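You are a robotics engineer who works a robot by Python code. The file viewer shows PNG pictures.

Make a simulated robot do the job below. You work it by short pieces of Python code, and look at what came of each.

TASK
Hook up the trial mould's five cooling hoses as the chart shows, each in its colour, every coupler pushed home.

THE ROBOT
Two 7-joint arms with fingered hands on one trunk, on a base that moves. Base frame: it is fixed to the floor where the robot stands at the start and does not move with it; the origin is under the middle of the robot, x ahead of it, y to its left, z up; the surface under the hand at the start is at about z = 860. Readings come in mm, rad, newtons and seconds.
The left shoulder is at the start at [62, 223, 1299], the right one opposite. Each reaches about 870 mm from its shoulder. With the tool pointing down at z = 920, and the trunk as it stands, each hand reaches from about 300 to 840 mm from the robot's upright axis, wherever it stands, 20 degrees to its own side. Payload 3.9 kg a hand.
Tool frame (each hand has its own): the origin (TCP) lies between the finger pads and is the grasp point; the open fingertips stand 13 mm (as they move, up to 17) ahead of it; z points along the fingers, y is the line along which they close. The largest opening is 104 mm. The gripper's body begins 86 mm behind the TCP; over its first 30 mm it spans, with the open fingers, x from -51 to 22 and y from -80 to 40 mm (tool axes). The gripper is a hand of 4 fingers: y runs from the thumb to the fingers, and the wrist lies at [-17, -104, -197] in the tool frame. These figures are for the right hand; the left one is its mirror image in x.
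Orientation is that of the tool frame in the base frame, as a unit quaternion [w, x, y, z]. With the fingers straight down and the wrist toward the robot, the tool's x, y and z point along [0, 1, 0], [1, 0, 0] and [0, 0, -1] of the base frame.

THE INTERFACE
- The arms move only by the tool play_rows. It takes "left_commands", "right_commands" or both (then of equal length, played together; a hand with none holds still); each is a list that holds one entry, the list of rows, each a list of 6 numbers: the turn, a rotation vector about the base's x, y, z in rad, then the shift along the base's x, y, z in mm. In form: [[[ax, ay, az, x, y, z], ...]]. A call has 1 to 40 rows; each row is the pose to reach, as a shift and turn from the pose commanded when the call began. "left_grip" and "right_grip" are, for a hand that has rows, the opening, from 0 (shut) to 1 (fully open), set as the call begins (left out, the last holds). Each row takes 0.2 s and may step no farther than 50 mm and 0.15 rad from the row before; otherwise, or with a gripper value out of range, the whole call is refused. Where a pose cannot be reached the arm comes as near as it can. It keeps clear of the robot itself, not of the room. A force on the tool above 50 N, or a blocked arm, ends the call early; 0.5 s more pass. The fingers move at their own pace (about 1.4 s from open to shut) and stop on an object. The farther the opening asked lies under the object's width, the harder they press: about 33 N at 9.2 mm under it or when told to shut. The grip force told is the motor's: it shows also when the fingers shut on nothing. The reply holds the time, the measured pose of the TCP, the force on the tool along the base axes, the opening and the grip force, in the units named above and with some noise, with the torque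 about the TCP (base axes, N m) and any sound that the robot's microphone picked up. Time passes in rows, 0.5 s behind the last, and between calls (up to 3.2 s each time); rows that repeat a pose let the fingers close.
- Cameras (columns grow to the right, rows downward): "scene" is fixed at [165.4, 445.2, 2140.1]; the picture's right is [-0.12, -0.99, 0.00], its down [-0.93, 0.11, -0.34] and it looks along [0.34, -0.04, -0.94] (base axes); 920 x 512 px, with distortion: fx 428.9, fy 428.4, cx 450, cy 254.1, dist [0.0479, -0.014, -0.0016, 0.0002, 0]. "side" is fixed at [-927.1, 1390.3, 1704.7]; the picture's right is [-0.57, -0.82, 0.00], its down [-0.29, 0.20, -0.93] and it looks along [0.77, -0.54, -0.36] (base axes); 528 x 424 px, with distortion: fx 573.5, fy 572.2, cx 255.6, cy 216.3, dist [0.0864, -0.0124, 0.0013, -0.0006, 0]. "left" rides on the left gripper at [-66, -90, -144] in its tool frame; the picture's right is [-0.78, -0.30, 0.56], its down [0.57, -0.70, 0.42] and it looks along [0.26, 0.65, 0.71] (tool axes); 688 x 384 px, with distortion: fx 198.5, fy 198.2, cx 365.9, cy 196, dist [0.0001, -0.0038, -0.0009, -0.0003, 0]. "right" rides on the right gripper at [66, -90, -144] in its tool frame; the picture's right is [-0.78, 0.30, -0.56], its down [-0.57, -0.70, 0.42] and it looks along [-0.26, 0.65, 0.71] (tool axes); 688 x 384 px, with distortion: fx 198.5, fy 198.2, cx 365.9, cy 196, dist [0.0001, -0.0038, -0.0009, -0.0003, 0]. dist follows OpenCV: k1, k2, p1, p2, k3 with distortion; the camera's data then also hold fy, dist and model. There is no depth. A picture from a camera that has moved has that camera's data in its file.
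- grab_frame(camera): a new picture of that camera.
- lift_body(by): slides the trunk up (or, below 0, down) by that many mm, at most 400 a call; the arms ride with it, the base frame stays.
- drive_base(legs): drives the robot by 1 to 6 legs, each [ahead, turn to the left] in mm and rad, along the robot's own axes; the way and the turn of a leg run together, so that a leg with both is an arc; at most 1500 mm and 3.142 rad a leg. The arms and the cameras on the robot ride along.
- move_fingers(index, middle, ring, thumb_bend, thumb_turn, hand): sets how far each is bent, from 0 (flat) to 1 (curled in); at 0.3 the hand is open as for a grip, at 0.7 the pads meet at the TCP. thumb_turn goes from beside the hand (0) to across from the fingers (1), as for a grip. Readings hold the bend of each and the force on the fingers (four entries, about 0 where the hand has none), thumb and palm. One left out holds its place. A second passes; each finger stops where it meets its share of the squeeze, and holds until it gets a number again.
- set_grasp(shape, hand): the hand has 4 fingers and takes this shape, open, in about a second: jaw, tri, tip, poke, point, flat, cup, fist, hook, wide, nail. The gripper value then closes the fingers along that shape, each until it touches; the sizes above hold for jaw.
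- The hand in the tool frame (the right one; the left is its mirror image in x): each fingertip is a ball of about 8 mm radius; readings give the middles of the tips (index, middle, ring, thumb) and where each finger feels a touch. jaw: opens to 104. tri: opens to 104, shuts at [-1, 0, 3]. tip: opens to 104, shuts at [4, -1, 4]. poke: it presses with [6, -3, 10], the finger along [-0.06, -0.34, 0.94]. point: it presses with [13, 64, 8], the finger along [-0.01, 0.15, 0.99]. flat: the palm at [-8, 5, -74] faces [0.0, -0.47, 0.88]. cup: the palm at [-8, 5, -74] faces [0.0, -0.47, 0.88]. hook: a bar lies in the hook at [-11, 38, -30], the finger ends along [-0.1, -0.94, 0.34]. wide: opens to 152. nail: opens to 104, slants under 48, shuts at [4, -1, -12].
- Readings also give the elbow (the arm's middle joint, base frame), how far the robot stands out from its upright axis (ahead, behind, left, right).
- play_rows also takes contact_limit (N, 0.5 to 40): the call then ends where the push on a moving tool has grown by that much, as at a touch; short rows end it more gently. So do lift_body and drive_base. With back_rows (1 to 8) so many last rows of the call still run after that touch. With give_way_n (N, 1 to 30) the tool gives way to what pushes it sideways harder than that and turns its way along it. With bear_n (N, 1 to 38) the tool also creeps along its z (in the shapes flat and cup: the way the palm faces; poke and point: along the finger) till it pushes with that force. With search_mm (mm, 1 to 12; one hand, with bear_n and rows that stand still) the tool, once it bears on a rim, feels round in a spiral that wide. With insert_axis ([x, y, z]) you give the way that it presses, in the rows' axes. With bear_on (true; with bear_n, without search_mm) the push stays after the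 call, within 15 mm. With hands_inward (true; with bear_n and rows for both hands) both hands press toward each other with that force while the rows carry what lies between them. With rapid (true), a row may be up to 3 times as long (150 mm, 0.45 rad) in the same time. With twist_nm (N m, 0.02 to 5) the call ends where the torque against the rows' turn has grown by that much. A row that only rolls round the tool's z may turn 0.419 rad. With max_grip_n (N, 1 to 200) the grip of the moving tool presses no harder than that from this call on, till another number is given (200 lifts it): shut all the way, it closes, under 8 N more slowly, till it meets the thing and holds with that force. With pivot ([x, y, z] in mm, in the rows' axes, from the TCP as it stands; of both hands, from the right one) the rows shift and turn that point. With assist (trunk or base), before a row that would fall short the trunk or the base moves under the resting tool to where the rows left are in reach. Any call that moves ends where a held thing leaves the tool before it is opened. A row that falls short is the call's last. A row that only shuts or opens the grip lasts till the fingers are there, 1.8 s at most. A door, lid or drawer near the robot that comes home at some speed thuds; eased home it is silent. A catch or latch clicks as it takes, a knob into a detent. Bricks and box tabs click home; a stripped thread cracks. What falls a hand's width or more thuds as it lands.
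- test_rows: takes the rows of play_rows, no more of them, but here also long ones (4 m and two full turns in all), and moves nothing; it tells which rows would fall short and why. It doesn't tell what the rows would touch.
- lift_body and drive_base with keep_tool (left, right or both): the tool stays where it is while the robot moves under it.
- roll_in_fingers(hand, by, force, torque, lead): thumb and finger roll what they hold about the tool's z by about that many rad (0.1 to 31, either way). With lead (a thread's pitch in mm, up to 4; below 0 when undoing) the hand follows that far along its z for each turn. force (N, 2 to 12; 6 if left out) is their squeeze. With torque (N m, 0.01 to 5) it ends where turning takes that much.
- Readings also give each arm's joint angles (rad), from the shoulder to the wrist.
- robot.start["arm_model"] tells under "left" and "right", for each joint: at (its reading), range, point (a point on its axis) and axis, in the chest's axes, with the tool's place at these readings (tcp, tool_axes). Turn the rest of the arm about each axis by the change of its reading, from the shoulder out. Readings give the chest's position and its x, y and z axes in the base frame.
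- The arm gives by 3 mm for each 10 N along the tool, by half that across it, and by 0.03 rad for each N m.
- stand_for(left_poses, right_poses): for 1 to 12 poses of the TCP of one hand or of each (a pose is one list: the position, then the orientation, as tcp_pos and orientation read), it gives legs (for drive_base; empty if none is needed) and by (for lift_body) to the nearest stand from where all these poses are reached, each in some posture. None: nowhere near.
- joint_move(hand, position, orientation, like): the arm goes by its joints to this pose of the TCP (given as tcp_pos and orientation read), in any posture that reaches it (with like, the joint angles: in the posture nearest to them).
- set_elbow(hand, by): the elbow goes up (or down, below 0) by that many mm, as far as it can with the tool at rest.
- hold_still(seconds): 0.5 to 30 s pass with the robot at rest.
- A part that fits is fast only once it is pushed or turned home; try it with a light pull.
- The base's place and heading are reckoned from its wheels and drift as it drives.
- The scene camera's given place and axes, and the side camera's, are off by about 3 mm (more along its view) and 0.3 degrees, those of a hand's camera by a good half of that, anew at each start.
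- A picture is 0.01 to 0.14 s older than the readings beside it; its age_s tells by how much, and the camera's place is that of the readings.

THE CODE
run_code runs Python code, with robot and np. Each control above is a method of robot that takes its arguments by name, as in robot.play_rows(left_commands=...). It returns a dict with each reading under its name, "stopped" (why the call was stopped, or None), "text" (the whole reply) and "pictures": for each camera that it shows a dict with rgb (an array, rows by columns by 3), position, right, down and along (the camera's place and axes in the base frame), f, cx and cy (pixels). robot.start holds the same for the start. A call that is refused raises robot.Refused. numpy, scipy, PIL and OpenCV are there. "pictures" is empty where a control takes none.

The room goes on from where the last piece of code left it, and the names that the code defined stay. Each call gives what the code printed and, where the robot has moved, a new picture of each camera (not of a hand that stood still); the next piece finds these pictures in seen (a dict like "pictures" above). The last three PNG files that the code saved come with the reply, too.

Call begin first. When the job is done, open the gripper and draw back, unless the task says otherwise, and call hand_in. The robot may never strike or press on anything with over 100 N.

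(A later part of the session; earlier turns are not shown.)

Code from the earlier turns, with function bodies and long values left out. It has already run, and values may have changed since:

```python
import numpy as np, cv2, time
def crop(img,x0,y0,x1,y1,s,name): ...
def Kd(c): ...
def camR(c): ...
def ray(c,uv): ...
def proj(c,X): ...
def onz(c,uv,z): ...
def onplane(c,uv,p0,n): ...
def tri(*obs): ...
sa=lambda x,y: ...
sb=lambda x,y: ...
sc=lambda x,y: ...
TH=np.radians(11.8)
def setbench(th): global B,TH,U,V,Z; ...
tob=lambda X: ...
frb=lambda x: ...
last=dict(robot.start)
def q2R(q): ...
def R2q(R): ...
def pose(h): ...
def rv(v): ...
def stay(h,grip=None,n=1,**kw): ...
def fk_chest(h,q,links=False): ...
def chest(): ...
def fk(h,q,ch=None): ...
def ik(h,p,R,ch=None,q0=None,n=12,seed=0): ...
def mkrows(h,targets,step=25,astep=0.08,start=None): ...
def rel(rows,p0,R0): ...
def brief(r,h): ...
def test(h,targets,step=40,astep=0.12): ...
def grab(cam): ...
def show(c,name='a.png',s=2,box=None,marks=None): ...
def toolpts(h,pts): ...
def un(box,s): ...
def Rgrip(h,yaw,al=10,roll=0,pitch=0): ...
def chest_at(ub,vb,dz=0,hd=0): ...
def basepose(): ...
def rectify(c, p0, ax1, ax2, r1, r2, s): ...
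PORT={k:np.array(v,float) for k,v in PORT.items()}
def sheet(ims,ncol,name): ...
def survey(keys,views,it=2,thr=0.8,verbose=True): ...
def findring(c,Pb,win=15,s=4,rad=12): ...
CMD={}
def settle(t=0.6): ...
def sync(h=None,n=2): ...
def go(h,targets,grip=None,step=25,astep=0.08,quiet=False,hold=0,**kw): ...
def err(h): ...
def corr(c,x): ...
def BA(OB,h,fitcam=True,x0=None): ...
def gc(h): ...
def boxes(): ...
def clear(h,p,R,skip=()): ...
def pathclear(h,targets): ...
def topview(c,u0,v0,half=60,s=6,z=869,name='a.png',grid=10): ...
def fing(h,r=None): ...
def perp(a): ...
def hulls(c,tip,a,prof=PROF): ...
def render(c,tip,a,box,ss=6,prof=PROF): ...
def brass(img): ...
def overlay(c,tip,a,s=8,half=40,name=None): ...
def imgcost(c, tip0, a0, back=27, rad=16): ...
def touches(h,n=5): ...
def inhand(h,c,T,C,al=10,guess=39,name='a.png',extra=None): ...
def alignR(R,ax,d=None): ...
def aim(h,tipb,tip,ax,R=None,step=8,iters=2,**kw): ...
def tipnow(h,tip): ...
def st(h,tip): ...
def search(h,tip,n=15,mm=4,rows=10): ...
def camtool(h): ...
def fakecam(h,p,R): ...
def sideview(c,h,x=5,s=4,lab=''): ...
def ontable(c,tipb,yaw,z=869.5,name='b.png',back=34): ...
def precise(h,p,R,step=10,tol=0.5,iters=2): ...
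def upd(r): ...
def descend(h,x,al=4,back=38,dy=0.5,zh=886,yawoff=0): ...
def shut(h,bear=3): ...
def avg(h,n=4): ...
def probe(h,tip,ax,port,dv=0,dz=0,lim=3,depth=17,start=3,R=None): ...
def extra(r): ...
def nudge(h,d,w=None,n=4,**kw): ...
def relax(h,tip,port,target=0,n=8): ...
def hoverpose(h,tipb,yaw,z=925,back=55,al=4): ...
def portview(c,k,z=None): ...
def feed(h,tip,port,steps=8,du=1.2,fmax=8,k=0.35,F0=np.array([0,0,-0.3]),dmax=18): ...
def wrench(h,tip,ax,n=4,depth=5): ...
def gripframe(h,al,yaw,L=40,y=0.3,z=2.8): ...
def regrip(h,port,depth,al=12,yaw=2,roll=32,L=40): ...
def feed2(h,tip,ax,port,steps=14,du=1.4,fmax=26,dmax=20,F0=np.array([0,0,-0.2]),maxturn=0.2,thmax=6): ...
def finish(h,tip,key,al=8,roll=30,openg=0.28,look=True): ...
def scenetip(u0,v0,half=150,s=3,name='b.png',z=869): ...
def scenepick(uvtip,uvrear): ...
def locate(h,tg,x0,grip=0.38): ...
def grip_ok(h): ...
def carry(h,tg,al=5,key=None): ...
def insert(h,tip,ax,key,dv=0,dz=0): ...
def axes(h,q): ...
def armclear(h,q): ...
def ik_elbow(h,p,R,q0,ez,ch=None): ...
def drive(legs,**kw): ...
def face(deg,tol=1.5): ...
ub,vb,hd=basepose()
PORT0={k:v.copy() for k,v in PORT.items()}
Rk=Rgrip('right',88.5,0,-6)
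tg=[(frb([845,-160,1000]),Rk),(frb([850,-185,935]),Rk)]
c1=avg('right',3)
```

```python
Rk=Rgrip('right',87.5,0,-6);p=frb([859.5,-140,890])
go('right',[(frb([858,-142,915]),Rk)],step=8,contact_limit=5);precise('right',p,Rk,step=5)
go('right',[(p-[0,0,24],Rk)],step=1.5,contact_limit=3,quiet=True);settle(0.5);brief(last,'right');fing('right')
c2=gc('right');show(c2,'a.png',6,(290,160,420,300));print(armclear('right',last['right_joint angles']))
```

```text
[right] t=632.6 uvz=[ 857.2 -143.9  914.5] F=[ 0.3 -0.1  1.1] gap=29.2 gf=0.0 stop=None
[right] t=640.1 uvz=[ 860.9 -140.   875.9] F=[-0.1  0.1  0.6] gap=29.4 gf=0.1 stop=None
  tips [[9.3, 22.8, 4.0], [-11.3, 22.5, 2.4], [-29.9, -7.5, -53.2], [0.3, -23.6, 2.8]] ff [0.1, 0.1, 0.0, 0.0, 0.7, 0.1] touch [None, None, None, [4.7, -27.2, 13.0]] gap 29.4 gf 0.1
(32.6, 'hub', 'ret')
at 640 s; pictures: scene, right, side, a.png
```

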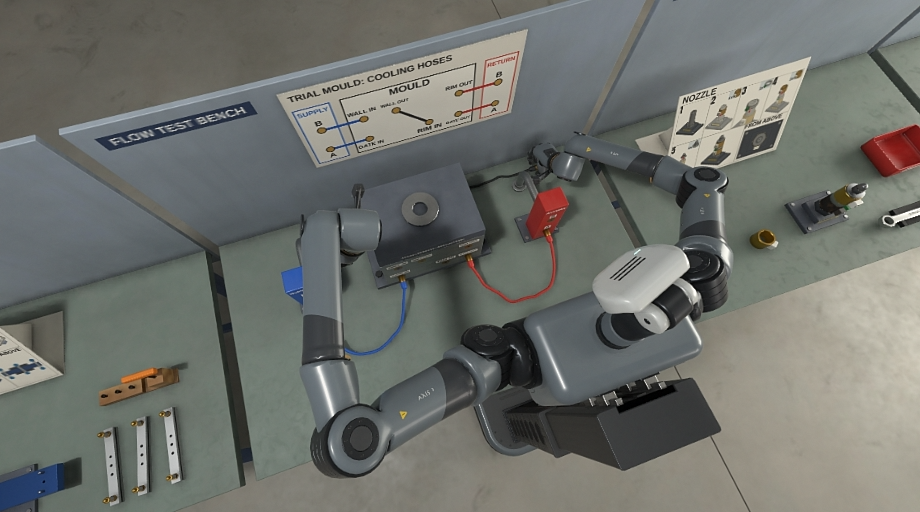

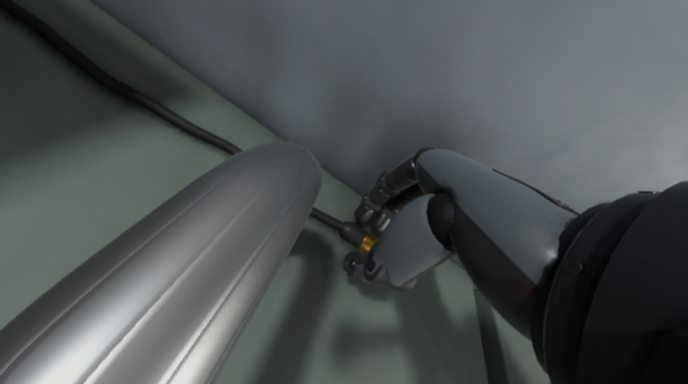

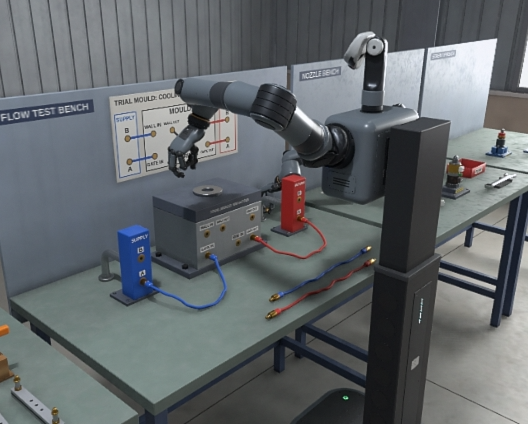

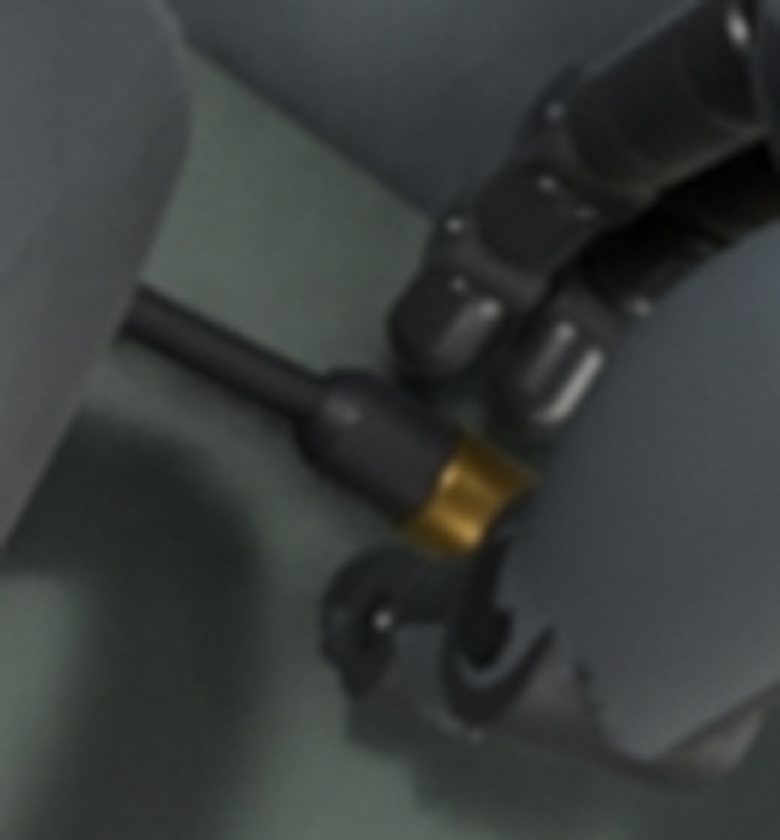

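```python
sync('right');Rk=Rgrip('right',87.5,0,-1);p=frb([860,-140,877])
r=go('right',[(p,Rk)],step=2,astep=0.02,contact_limit=3);fing('right')
go('right',[(p-[0,0,10],Rk)],step=1.2,contact_limit=3,quiet=True);settle(0.5);brief(last,'right');fing('right')
shut('right')
```

```text
[right] t=642.5 uvz=[ 857.8 -139.4  875.7] F=[-0.7 -0.8  0.2] gap=30.3 gf=0.0 stop=None
  tips [[9.3, 22.8, 4.0], [-11.3, 22.5, 2.4], [-29.9, -7.5, -53.2], [-0.3, -23.9, 2.4]] ff [0.0, 0.0, 0.1, 0.0, 0.0, 0.1] touch None gap 30.3 gf 0.0
[right] t=644.9 uvz=[ 858.3 -139.7  872.3] F=[-0.6  0.2  2. ] gap=30.1 gf=0.0 stop=None
  tips [[9.3, 22.8, 4.0], [-11.3, 22.5, 2.4], [-29.9, -7.5, -53.2], [-0.8, -23.8, 3.3]] ff [0.0, 0.1, 0.0, 0.0, 1.3, 0.1] touch [None, None, None, [4.1, -26.4, 12.5]] gap 30.1 gf 0.0
[right] t=648.9 uvz=[ 857.8 -139.5  872.7] F=[-0.4 -0.1  2.9] gap=20.4 gf=0.1 stop=None
  tips [[8.5, 18.3, 4.2], [-10.7, 18.4, 4.5], [-29.9, -7.5, -53.2], [0.6, -19.1, 2.8]] ff [0.0, 0.0, 0.0, 0.1, 3.0, 0.0] touch [None, None, None, [3.0, -22.5, 12.9]] gap 20.4 gf 0.1
[right] t=651.5 uvz=[ 858.2 -139.4  872.1] F=[-0.5  0.1  1.8] gap=11.7 gf=32.4 stop=None
  tips [[7.5, 13.1, 4.3], [-10.9, 13.6, 3.5], [-29.0, -5.3, -63.2], [-1.4, -13.3, 1.6]] ff [15.3, 15.0, 0.0, 0.0, 30.9, 0.0] touch [[7.6, 8.8, 4.4], [-10.6, 8.5, 2.7], None, [-1.2, -8.8, 1.8]] gap 11.7 gf 32.4
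at 652 s; pictures: scene, right, side
```

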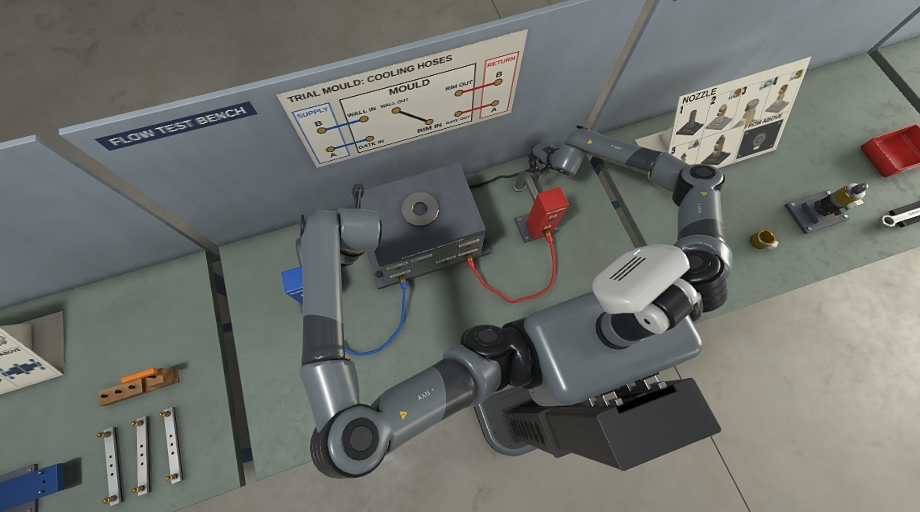

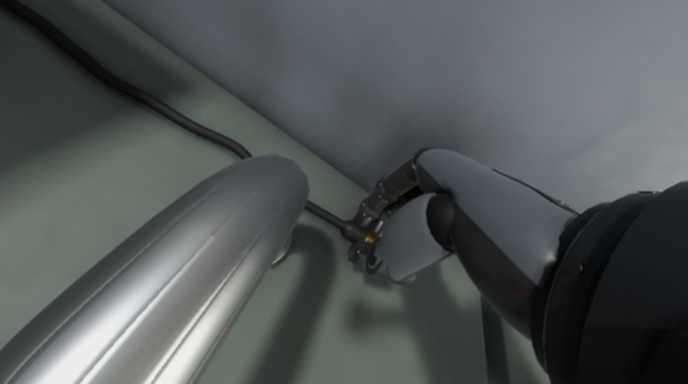

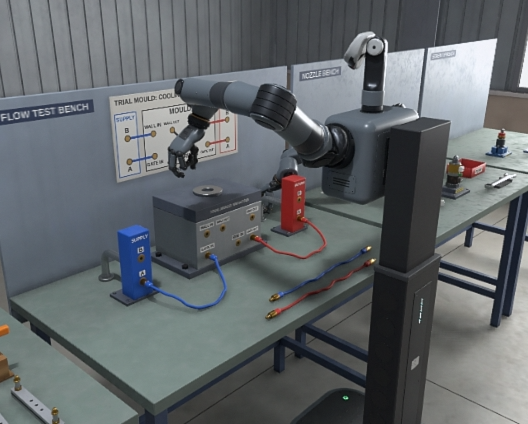

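```python
sync('right');Rk=Rgrip('right',88,0,-8)
go('right',[(frb([855,-140,920]),None)],step=6,contact_limit=4);assert grip_ok('right')
tg=[(frb([852,-160,1020]),Rk),(frb([848,-210,1150]),Rk)];test('right',tg)
go('right',tg,step=10,contact_limit=4);fing('right');print(last['right_joint angles'],tob(last['right_elbow']))
```

```text
[right] t=654.8 uvz=[ 856.8 -141.   920.4] F=[ 0.3 -0.6 -0.6] gap=11.6 gf=33.1 stop=None
every row is in reach
right fingertips at the last pose, as now bent (base frame): [[884.0, -22.0, 1148.0], [888.0, -41.0, 1149.0], [864.0, -64.0, 1213.0], [859.0, -35.0, 1146.0]]
[right] t=665.0 uvz=[ 849.6 -210.4 1149.2] F=[-0.1  0.1 -0.6] gap=11.1 gf=33.2 stop=None
  tips [[7.5, 13.1, 4.3], [-10.9, 13.6, 3.5], [-29.7, -3.8, -65.0], [0.1, -14.0, 1.8]] ff [15.7, 15.2, 0.0, 0.0, 31.1, 0.1] touch [[7.8, 9.0, 4.4], [-10.5, 8.8, 2.8], None, [-0.2, -8.6, 1.6]] gap 11.1 gf 33.2
[1.121, 1.47, -1.044, 1.676, -1.908, 0.892, -2.478] [ 422.9 -398.9 1355.8]
at 665 s; pictures: scene, right, side
```

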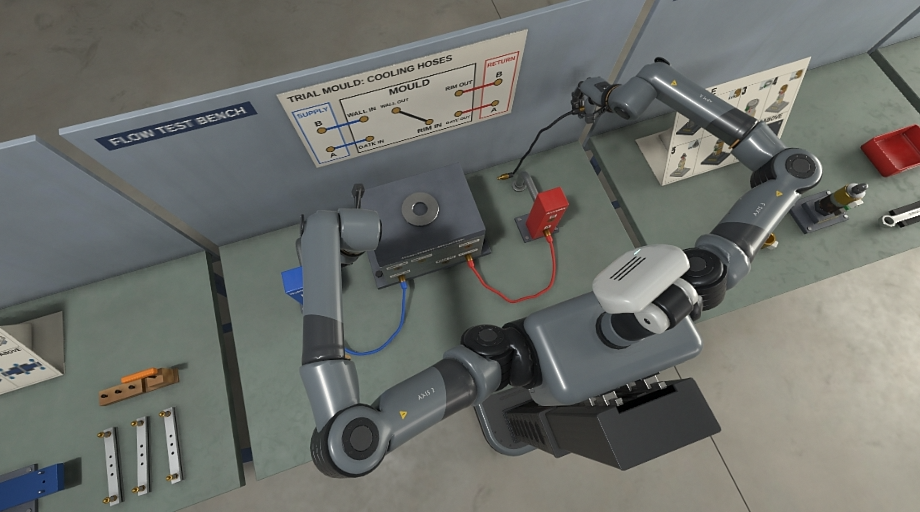

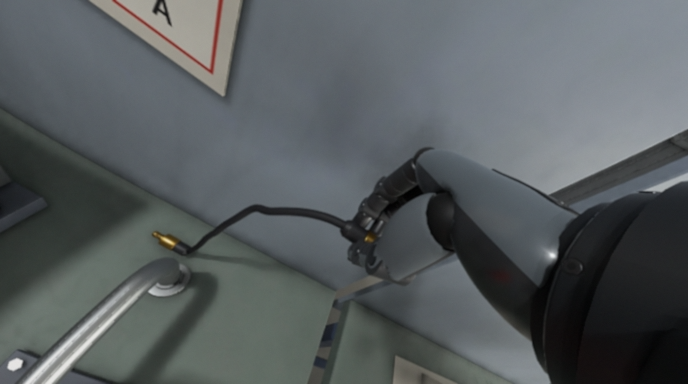

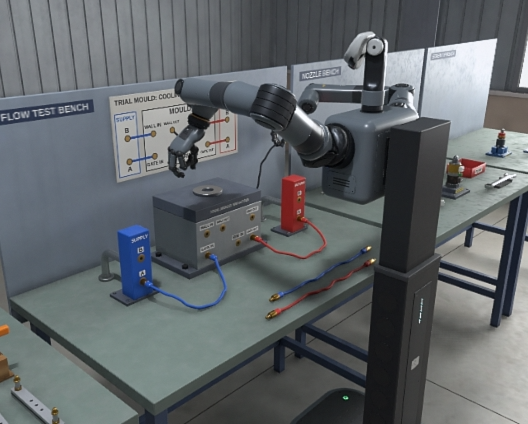

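```python
go('right',[(frb([842,-260,1180]),None)],step=10,contact_limit=4)
r=upd(robot.lift_body(by=150,contact_limit=6));CMD['left']=CMD['right']=None;brief(r,'right');settle(2);fing('right')
cr=gc('right');Sc=grab('scene');Dc=grab('side');show(cr,'a.png',2);show(Sc,'b.png',4,(480,20,700,260));show(Dc,'c.png',5,(230,60,380,260))
```

```text
[right] t=667.8 uvz=[ 842.5 -261.4 1181.2] F=[ 0.1 -0.  -1.1] gap=11.1 gf=32.6 stop=None
[right] t=678.1 uvz=[ 842.9 -261.1 1328.9] F=[-1.6 -0.3  0.3] gap=10.5 gf=32.7 stop=None
  tips [[7.5, 13.1, 4.3], [-10.6, 14.5, 4.3], [-29.7, -3.8, -65.0], [-0.5, -15.1, 1.4]] ff [16.3, 14.8, 0.0, 0.0, 31.3, 0.0] touch [[8.0, 8.3, 2.5], [-11.6, 9.6, 3.8], None, [0.2, -8.5, 2.6]] gap 10.5 gf 33.8
at 680 s; pictures: scene, right, left, side, a.png, b.png, c.png
```

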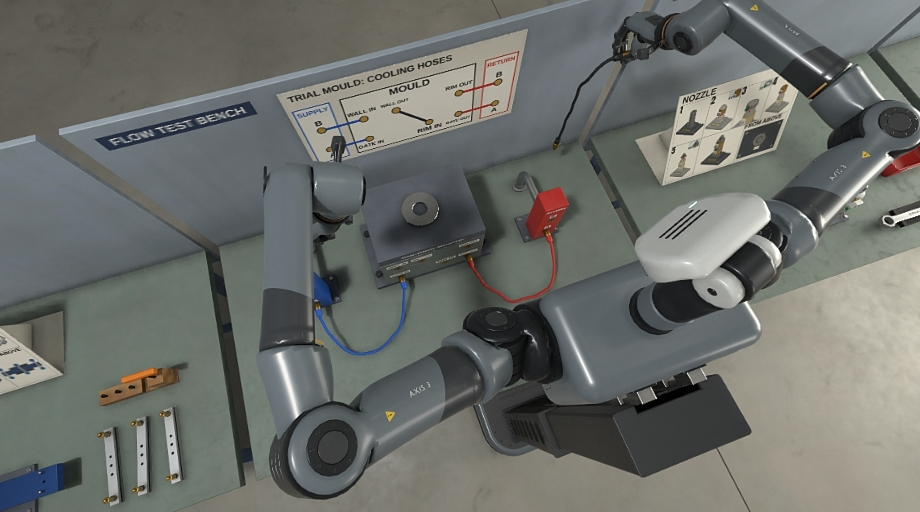

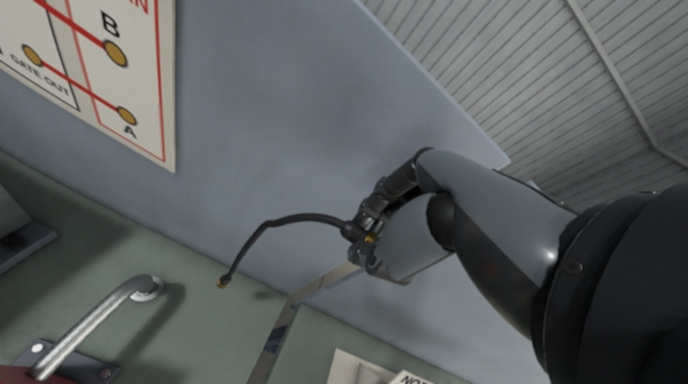

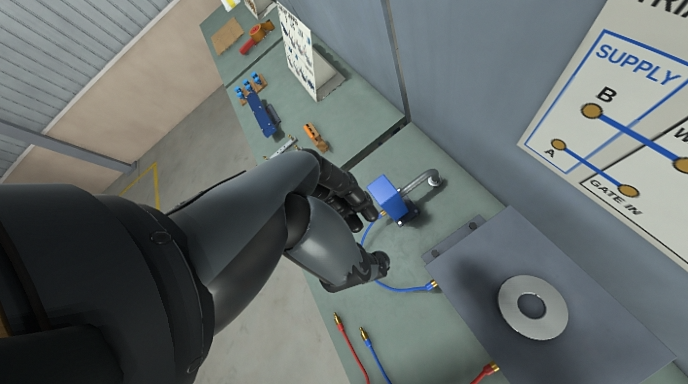

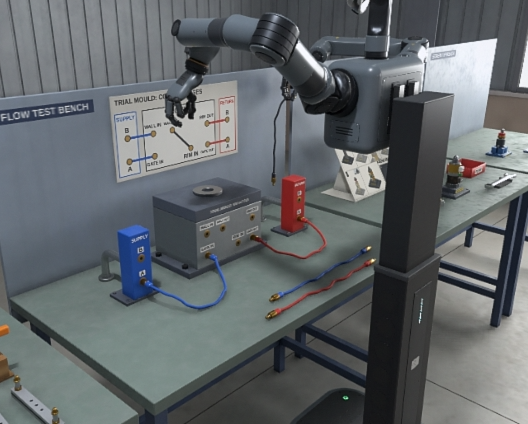

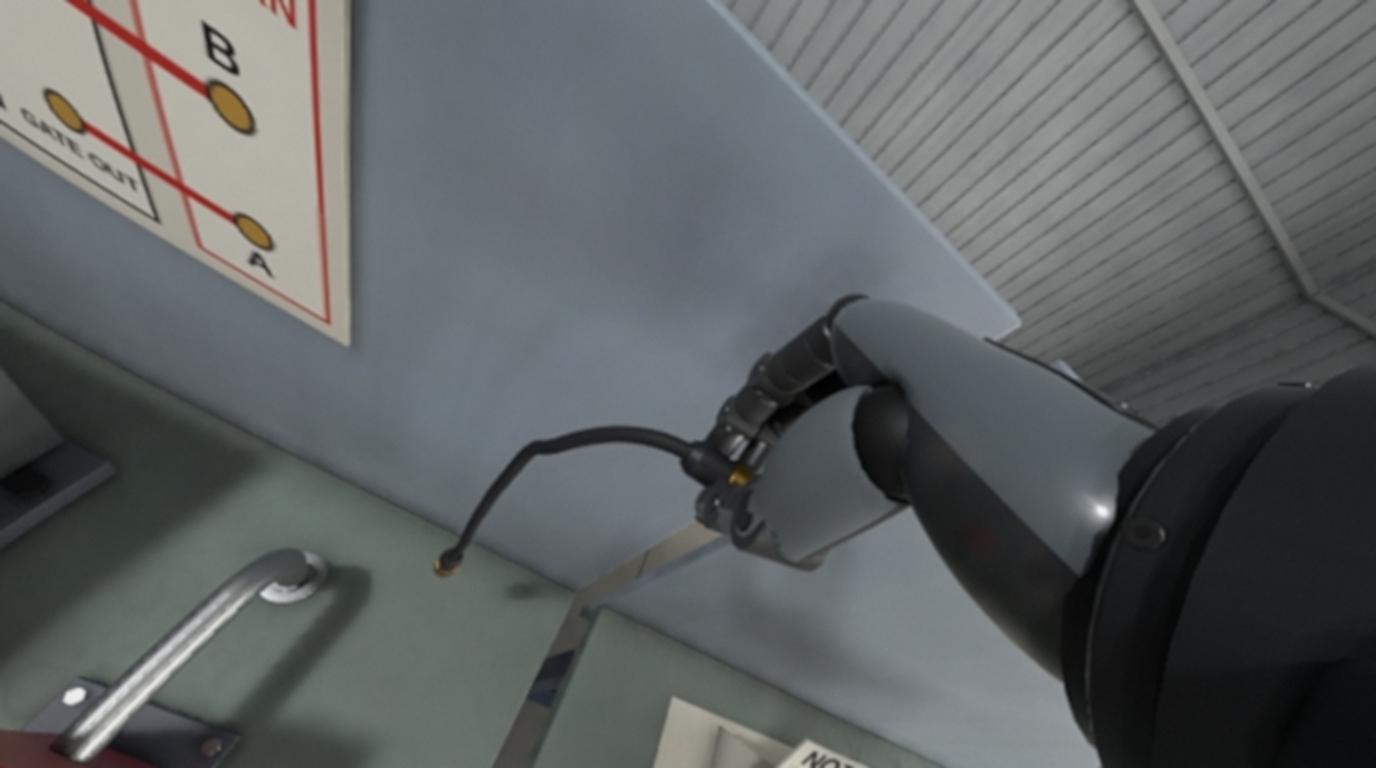

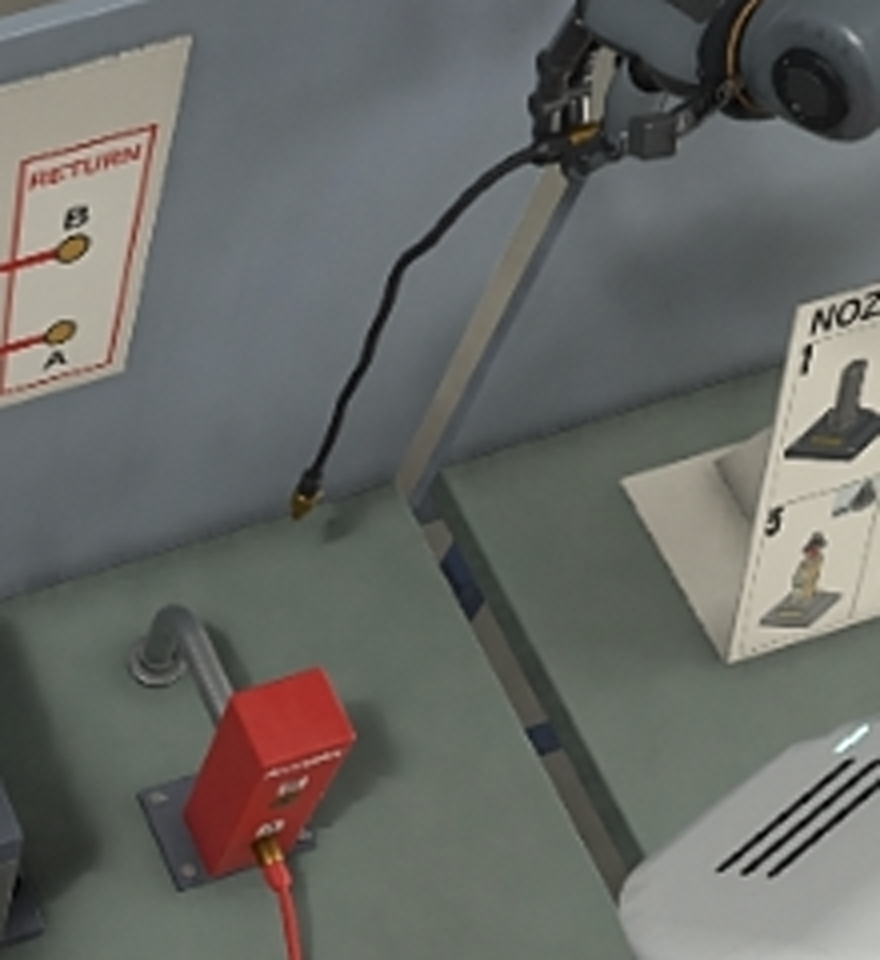

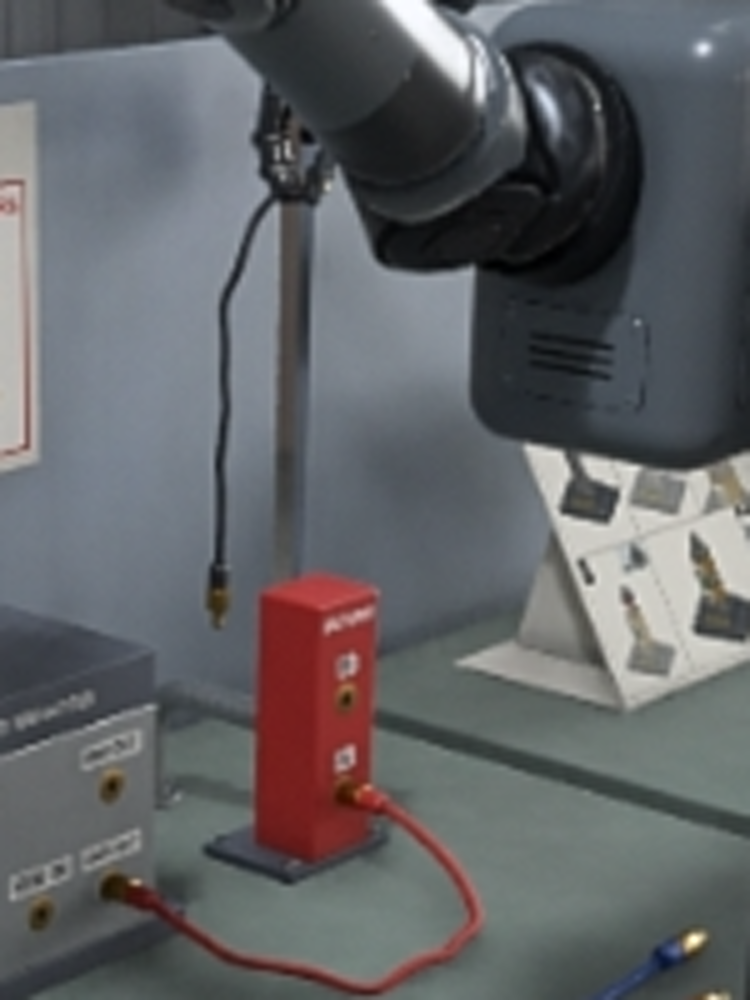

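```python
X,e=tri((Sc,un((480,20),4)(298,516)),(Dc,un((230,60),5)(219,628)));print('tail (scene frame)',tob(X),e)
drive([[-305,0]],contact_limit=6);assert grip_ok('right');sync()
ub,vb,hd=basepose();tg=[(frb([ub+480,vb-220,1330]),Rgrip('right',80,0,-8))];test('right',tg);go('right',tg,step=12);fing('right');print(last['right_joint angles'])
```

```text
tail (scene frame) [ 885.3 -159.4  973.1] [1.0, 1.0]
base (np.float64(-98.2), np.float64(80.9), -0.8) None []
every row is in reach
right fingertips at the last pose, as now bent (base frame): [[414.0, -50.0, 1327.0], [415.0, -69.0, 1327.0], [389.0, -89.0, 1393.0], [387.0, -59.0, 1324.0]]
[right] t=692.5 uvz=[ 380.4 -140.6 1328.9] F=[-0.1  0.8 -0.4] gap=10.8 gf=33.4 stop=None
  tips [[7.6, 13.2, 2.8], [-11.4, 12.9, 2.8], [-29.7, -3.8, -65.0], [-0.3, -14.8, 3.3]] ff [15.7, 14.8, 0.0, 0.1, 30.6, 0.0] touch [[8.3, 8.1, 2.8], [-10.6, 8.2, 3.5], None, [0.6, -9.9, 2.6]] gap 10.8 gf 33.4
[1.161, 1.721, -0.918, 2.325, -1.986, 1.22, -1.922]
at 693 s; pictures: scene, right, left, side
```

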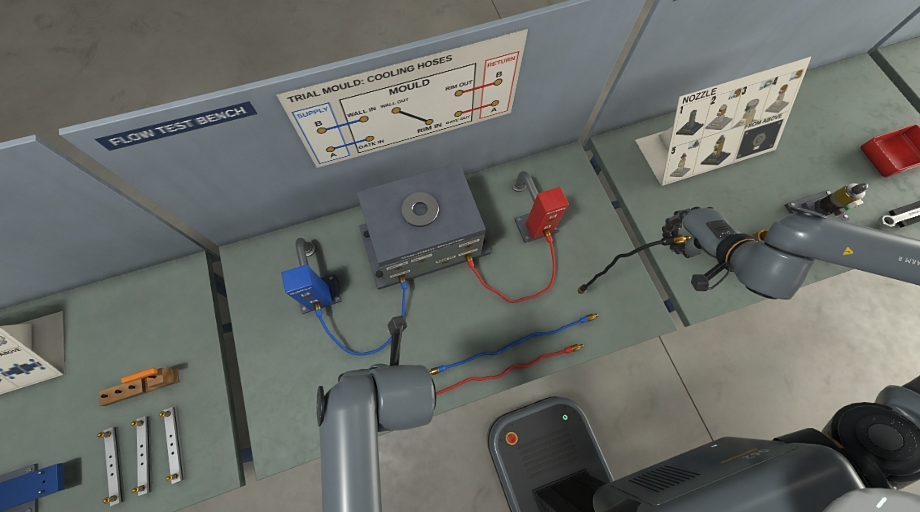

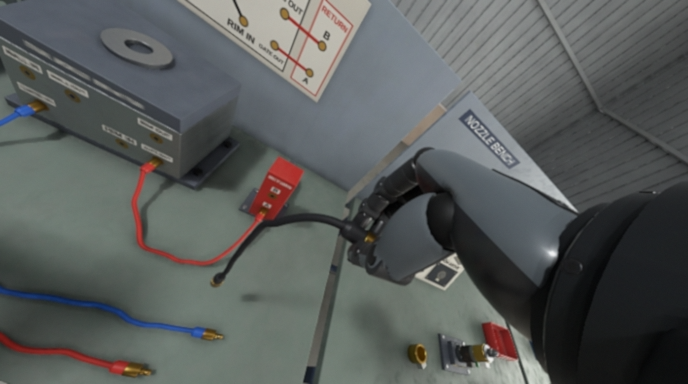

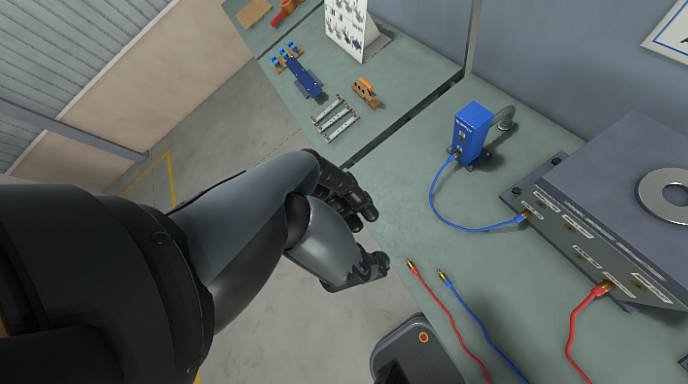

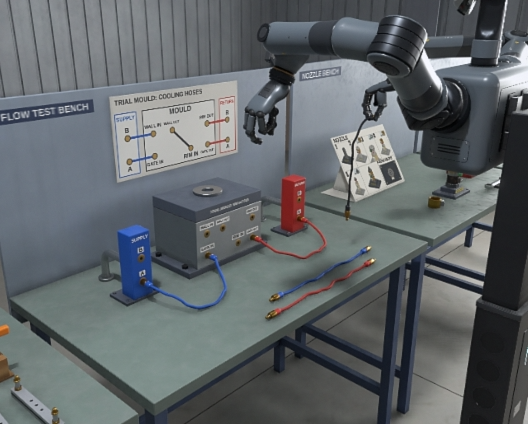

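```python
drive([[0,np.radians(58)]],contact_limit=8);ub,vb,hd=basepose()
drive([[(298-vb)/np.sin(np.radians(hd)),0]],contact_limit=8)
drive([[0,np.radians(1.0-basepose()[2])*0.97]],contact_limit=8);assert grip_ok('right')
settle(2);cl=avg('left',2);cr=avg('right',2)
```

```text
base (np.float64(-98.8), np.float64(86.2), 58.79) None []
base (np.float64(31.8), np.float64(299.0), 58.1) None []
base (np.float64(31.5), np.float64(297.6), 1.03) None []
at 718 s; pictures: scene, right, left, side
```

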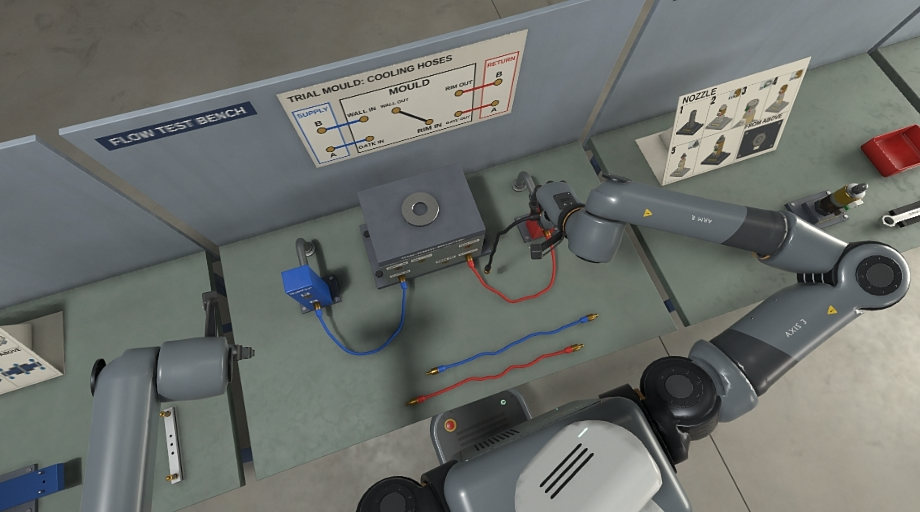

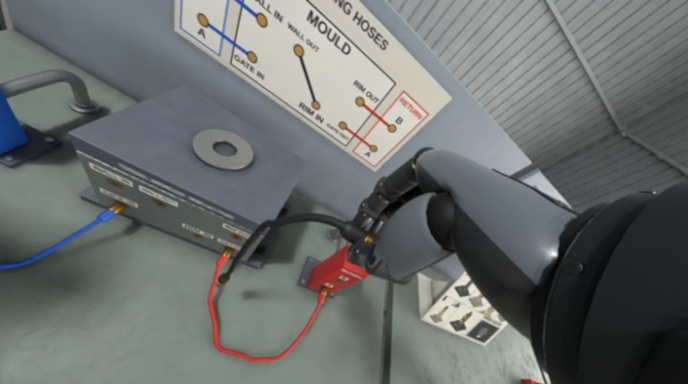

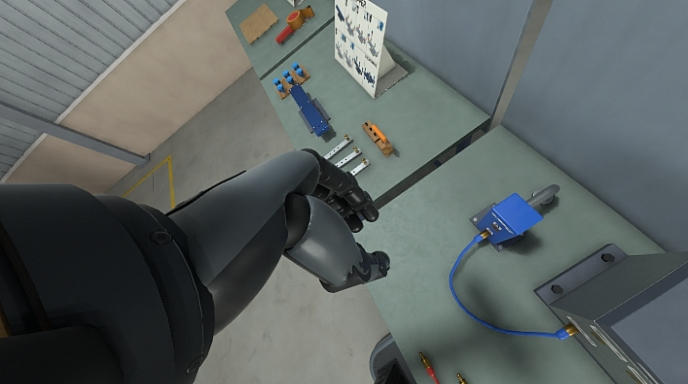

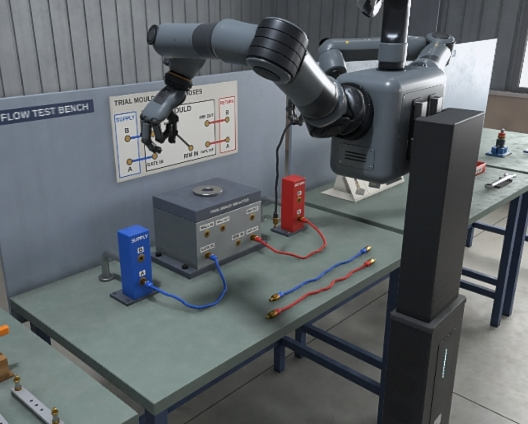

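```python
ims=[]
for c,k in [(cl,'SA'),(cl,'GI'),(cr,'GI'),(cr,'GO'),(cr,'RA')]:
    im=topview(c,PORT0[k][0]-20,PORT0[k][1],half=50,s=4,z=919.5,name=None);cv2.putText(im,k,(5,20),0,.7,(255,255,255));ims.append(im)
sheet(ims,3,'a.png')
```

```text
at 718 s; pictures: a.png
```

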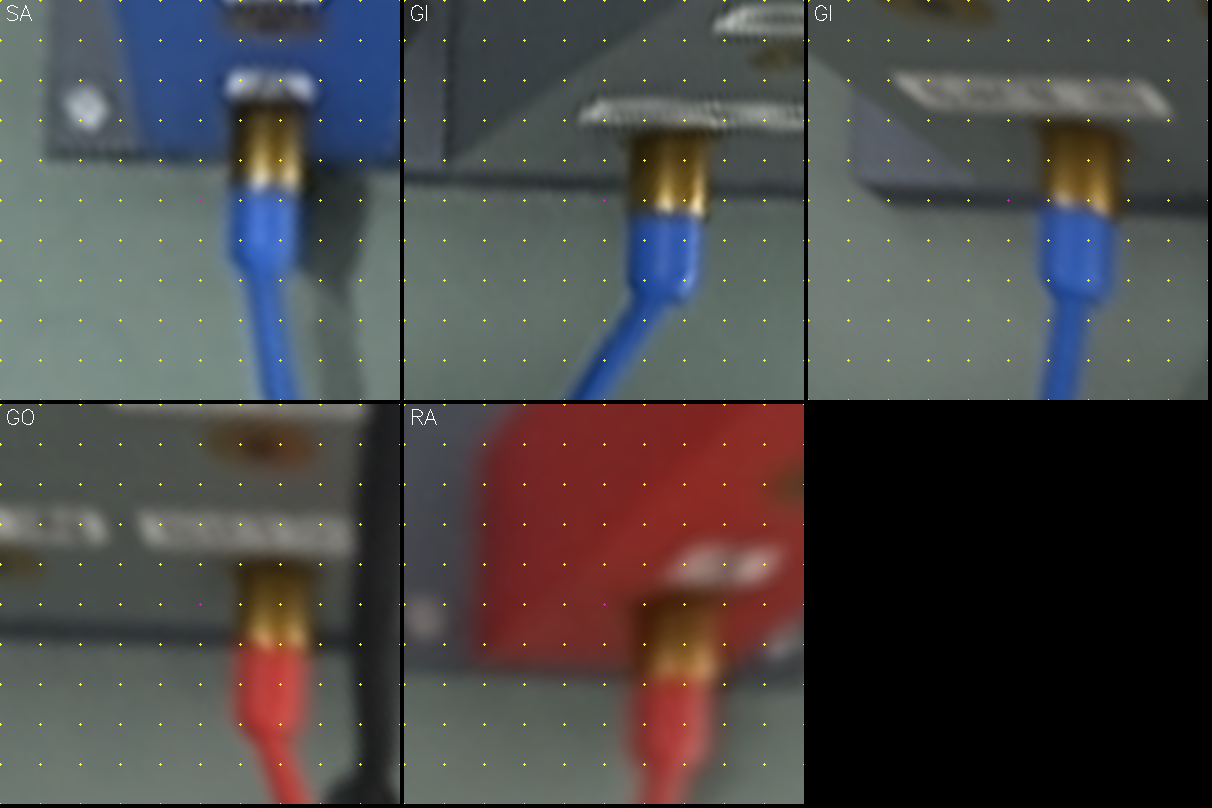

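```python
meas={'SA':[639.5,662.2,919.5],'GI':[631.8,406.3,919.5],'GO':[624.8,194.8,919.5],'RA':[613.6,-60,919.5]}
Wm={k:frb(v) for k,v in meas.items()};setbench(TH-np.radians(2.06))
mb={k:tob(v) for k,v in Wm.items()};print(mb)
uf=np.mean([v[0] for v in mb.values()]);v0=np.mean([mb['SA'][1]-361,mb['GI'][1]-105,mb['GO'][1]+105,mb['RA'][1]+361])
for k,(dv,z) in {'SA':(361,919.5),'SB':(361,994.5),'GI':(105,919.5),'WI':(105,994.5),'WO':(35,994.5),'RI':(-35,919.5),'GO':(-105,919.5),'RO':(-105,994.5),'RA':(-361,919.5),'RB':(-361,994.5)}.items(): PORT[k]=np.array([uf,v0+dv,z])
print(uf,v0,basepose())
# the scene camera's frame stays as first set up
B0=np.array([[np.cos(np.radians(11.8)),np.sin(np.radians(11.8)),0],[-np.sin(np.radians(11.8)),np.cos(np.radians(11.8)),0],[0,0,1]]).T
OFF=np.array([uf-655.4,v0-315.3,0])
def scenecam():
    # scene picture with its camera moved into the arm's present frame
    c=dict(grab('scene'));c['position']=B@(B0.T@c['position']+OFF);R=B@B0.T@camR(c);c['right'],c['down'],c['along']=R.T;return c
def scenepick(uvtip,uvrear):
    Sc=scenecam();a=tob(onz(Sc,uvtip,869));b=tob(onz(Sc,uvrear,869));return ontable(Sc,a,np.degrees(np.arctan2(*(a-b)[[1,0]])),z=868.5,name='c.png')
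sync();print(tob(pose('right')[0]),tob(pose('left')[0]))
go('left',[(frb([420,880,1380]),None)])
tg=[(frb([430,300,1300]),Rgrip('right',88,0,-5)),(frb([400,560,1250]),Rgrip('right',92,0,-5))];test('right',tg)
topview(scenecam(),450,500,half=350,s=1.5,grid=50)
```

```text
{'SA': array([615.3, 684.8, 919.5]), 'GI': array([616.8, 428.7, 919.5]), 'GO': array([617.4, 217.1, 919.5]), 'RA': array([615.4, -37.9, 919.5])}
616.2060489579706 323.18402880960446 (np.float64(20.8), np.float64(298.6), 3.09)
[ 515.1  108.  1329.7] [ 415.7  729.4 1378.3]
[left] t=721.7 uvz=[ 420.4  877.6 1381.7] F=[-0.1 -0.1  0.2] gap=30.5 gf=0.1 stop=None
every row is in reach
right fingertips at the last pose, as now bent (base frame): [[309.0, 629.0, 1248.0], [314.0, 611.0, 1248.0], [296.0, 587.0, 1314.0], [285.0, 616.0, 1246.0]]
at 722 s; pictures: scene, left, side, a.png
```

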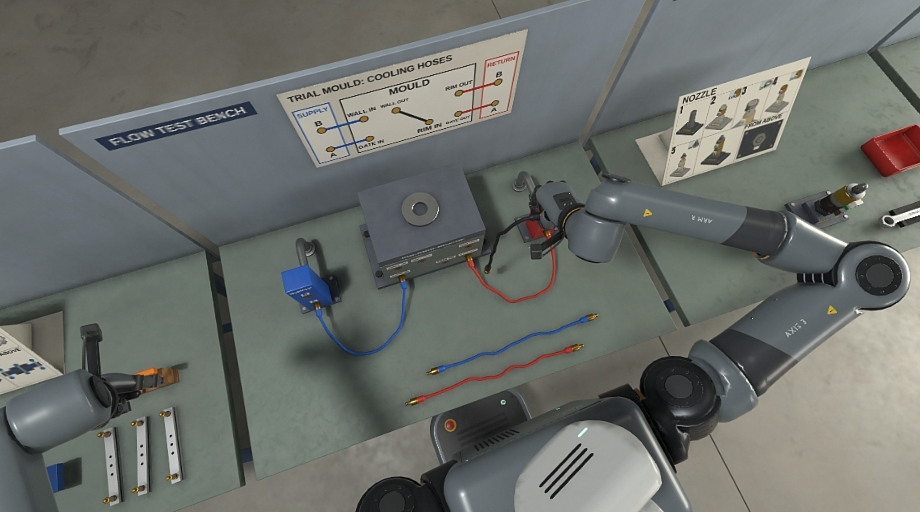

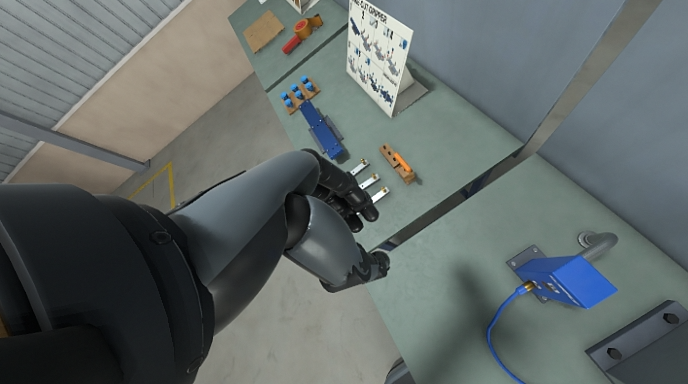

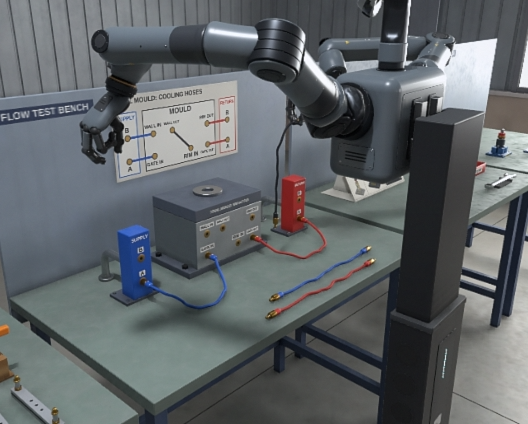

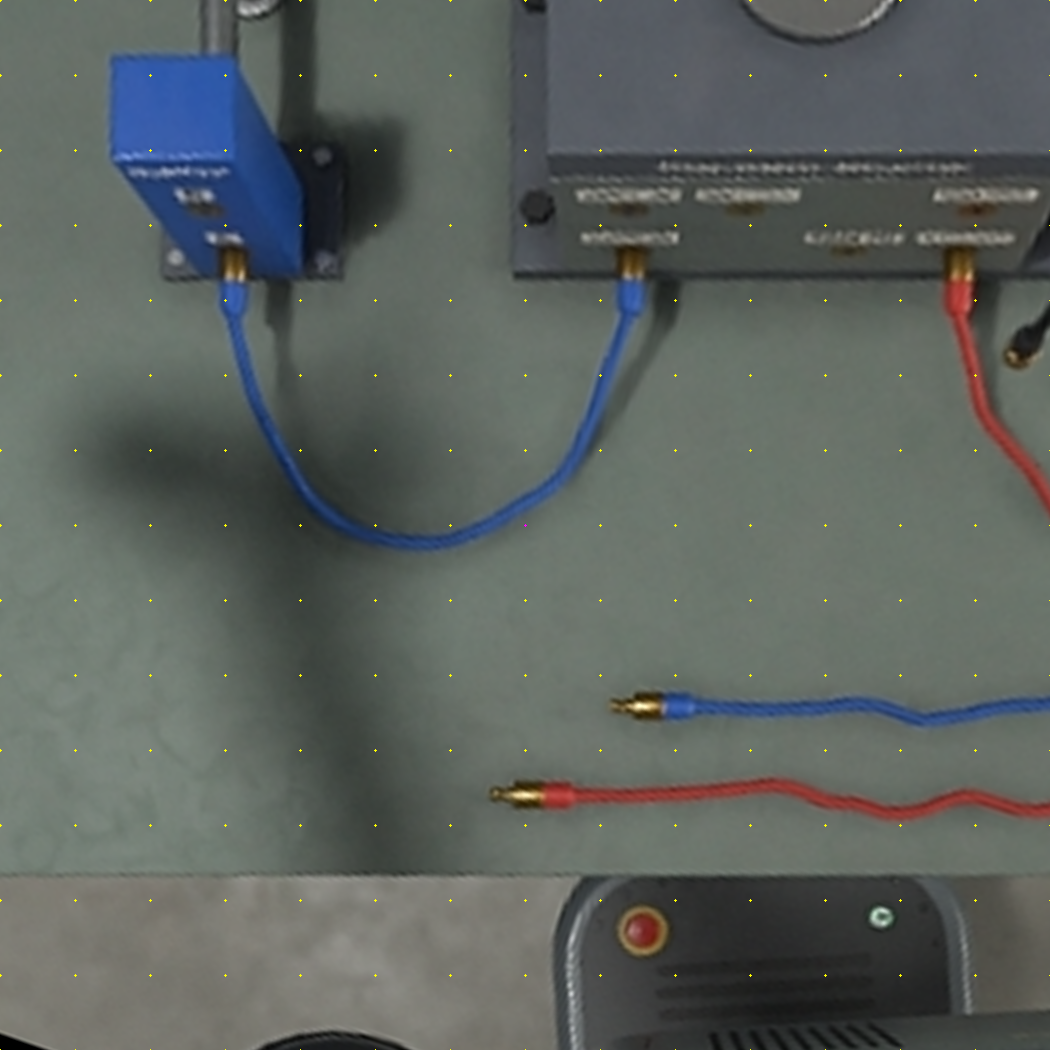

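```python
tg=[(frb([440,300,1320]),Rgrip('right',88,0,-5)),(frb([370,555,1290]),Rgrip('right',94,0,-5))];test('right',tg)
go('right',tg,step=12);settle(1.5);assert grip_ok('right')
tg=[(frb([366,555,1225]),None),(frb([375,525,1170]),None),(frb([392,430,1060]),Rgrip('right',96,0,-3)),(frb([412,325,945]),Rgrip('right',97,0,0))];test('right',tg+[(frb([425,262,873]),None)])
go('right',tg,step=10);fing('right');print(last['right_joint angles'],tob(last['right_elbow']))
```

```text
every row is in reach
right fingertips at the last pose, as now bent (base frame): [[280.0, 619.0, 1288.0], [286.0, 601.0, 1288.0], [268.0, 577.0, 1354.0], [256.0, 605.0, 1286.0]]
[right] t=731.9 uvz=[ 368.1  554.5 1289.9] F=[-0.4 -0.3 -0.5] gap=10.4 gf=32.6 stop=None
every row is in reach
right fingertips at the last pose, as now bent (base frame): [[383.0, 343.0, 870.0], [389.0, 326.0, 870.0], [378.0, 303.0, 938.0], [359.0, 328.0, 870.0]]
[right] t=744.8 uvz=[411.3 324.4 945.1] F=[-0.6  0.8  0.7] gap=10.1 gf=33.2 stop=None
  tips [[8.0, 12.1, 3.0], [-11.0, 12.9, 3.6], [-29.7, -3.8, -65.0], [0.1, -15.1, 3.2]] ff [16.2, 13.4, 0.0, 0.0, 29.7, 0.0] touch [[7.8, 8.2, 3.4], [-10.6, 7.6, 3.0], None, [-0.3, -10.3, 2.9]] gap 10.1 gf 33.2
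[1.381, 0.323, -2.065, 1.737, -2.67, 1.136, -0.92] [ 406.7   99.8 1407.3]
at 745 s; pictures: scene, right, side
```

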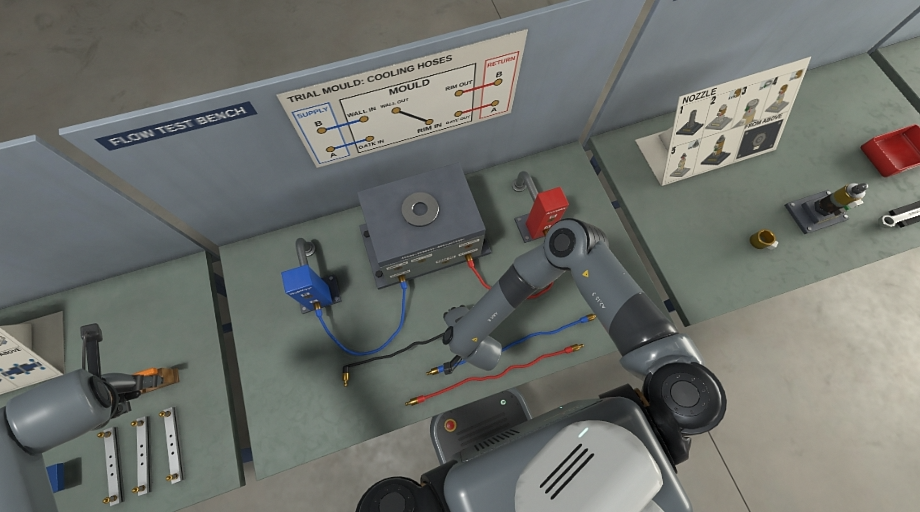

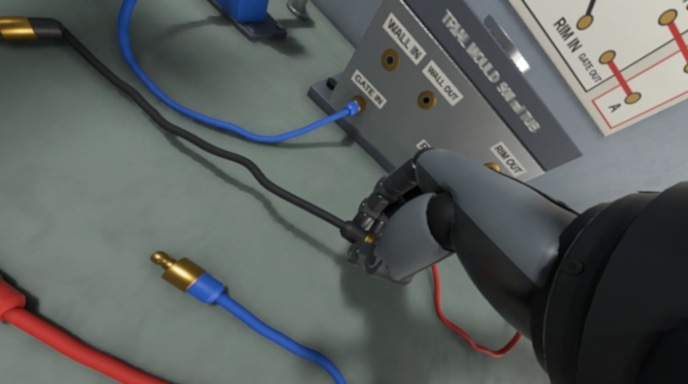

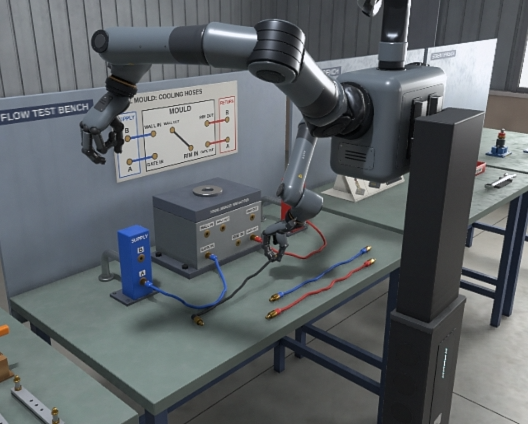

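```python
go('right',[(frb([425,245,890]),None)],step=8)
go('right',[(frb([425,245,866]),None)],step=1.5,contact_limit=2.5,quiet=True);settle(0.5);brief(last,'right')
stay('right',0.33,n=5);sync('right');go('right',[(CMD['right'][0]+[0,0,50],None),(frb([450,100,1100]),Rgrip('right',60,10,0)),(frb([480,-100,1250]),Rgrip('right',20,10,10))],step=18)
r=upd(robot.lift_body(by=-150));CMD['left']=CMD['right']=None;print(last['chest position'],tob(pose('right')[0]),tob(pose('left')[0]))
topview(scenecam(),450,500,half=350,s=1.5,grid=50)
```

```text
[right] t=748.0 uvz=[424.6 245.3 889.4] F=[ 0.7  0.1 -0.9] gap=10.8 gf=33.4 stop=None
[right] t=751.7 uvz=[423.6 244.5 873.2] F=[ 0.3 -0.1  0.5] gap=11.2 gf=32.9 stop=None
[right] t=761.6 uvz=[ 481.7 -100.3 1248.8] F=[-0.   0.4 -0.1] gap=34.7 gf=0.0 stop=None
[-29.2, 297.1, 1313.7] [ 480.5  -98.6 1098.5] [ 418.9  877.4 1231.8]
at 764 s; pictures: scene, right, left, side, a.png
```

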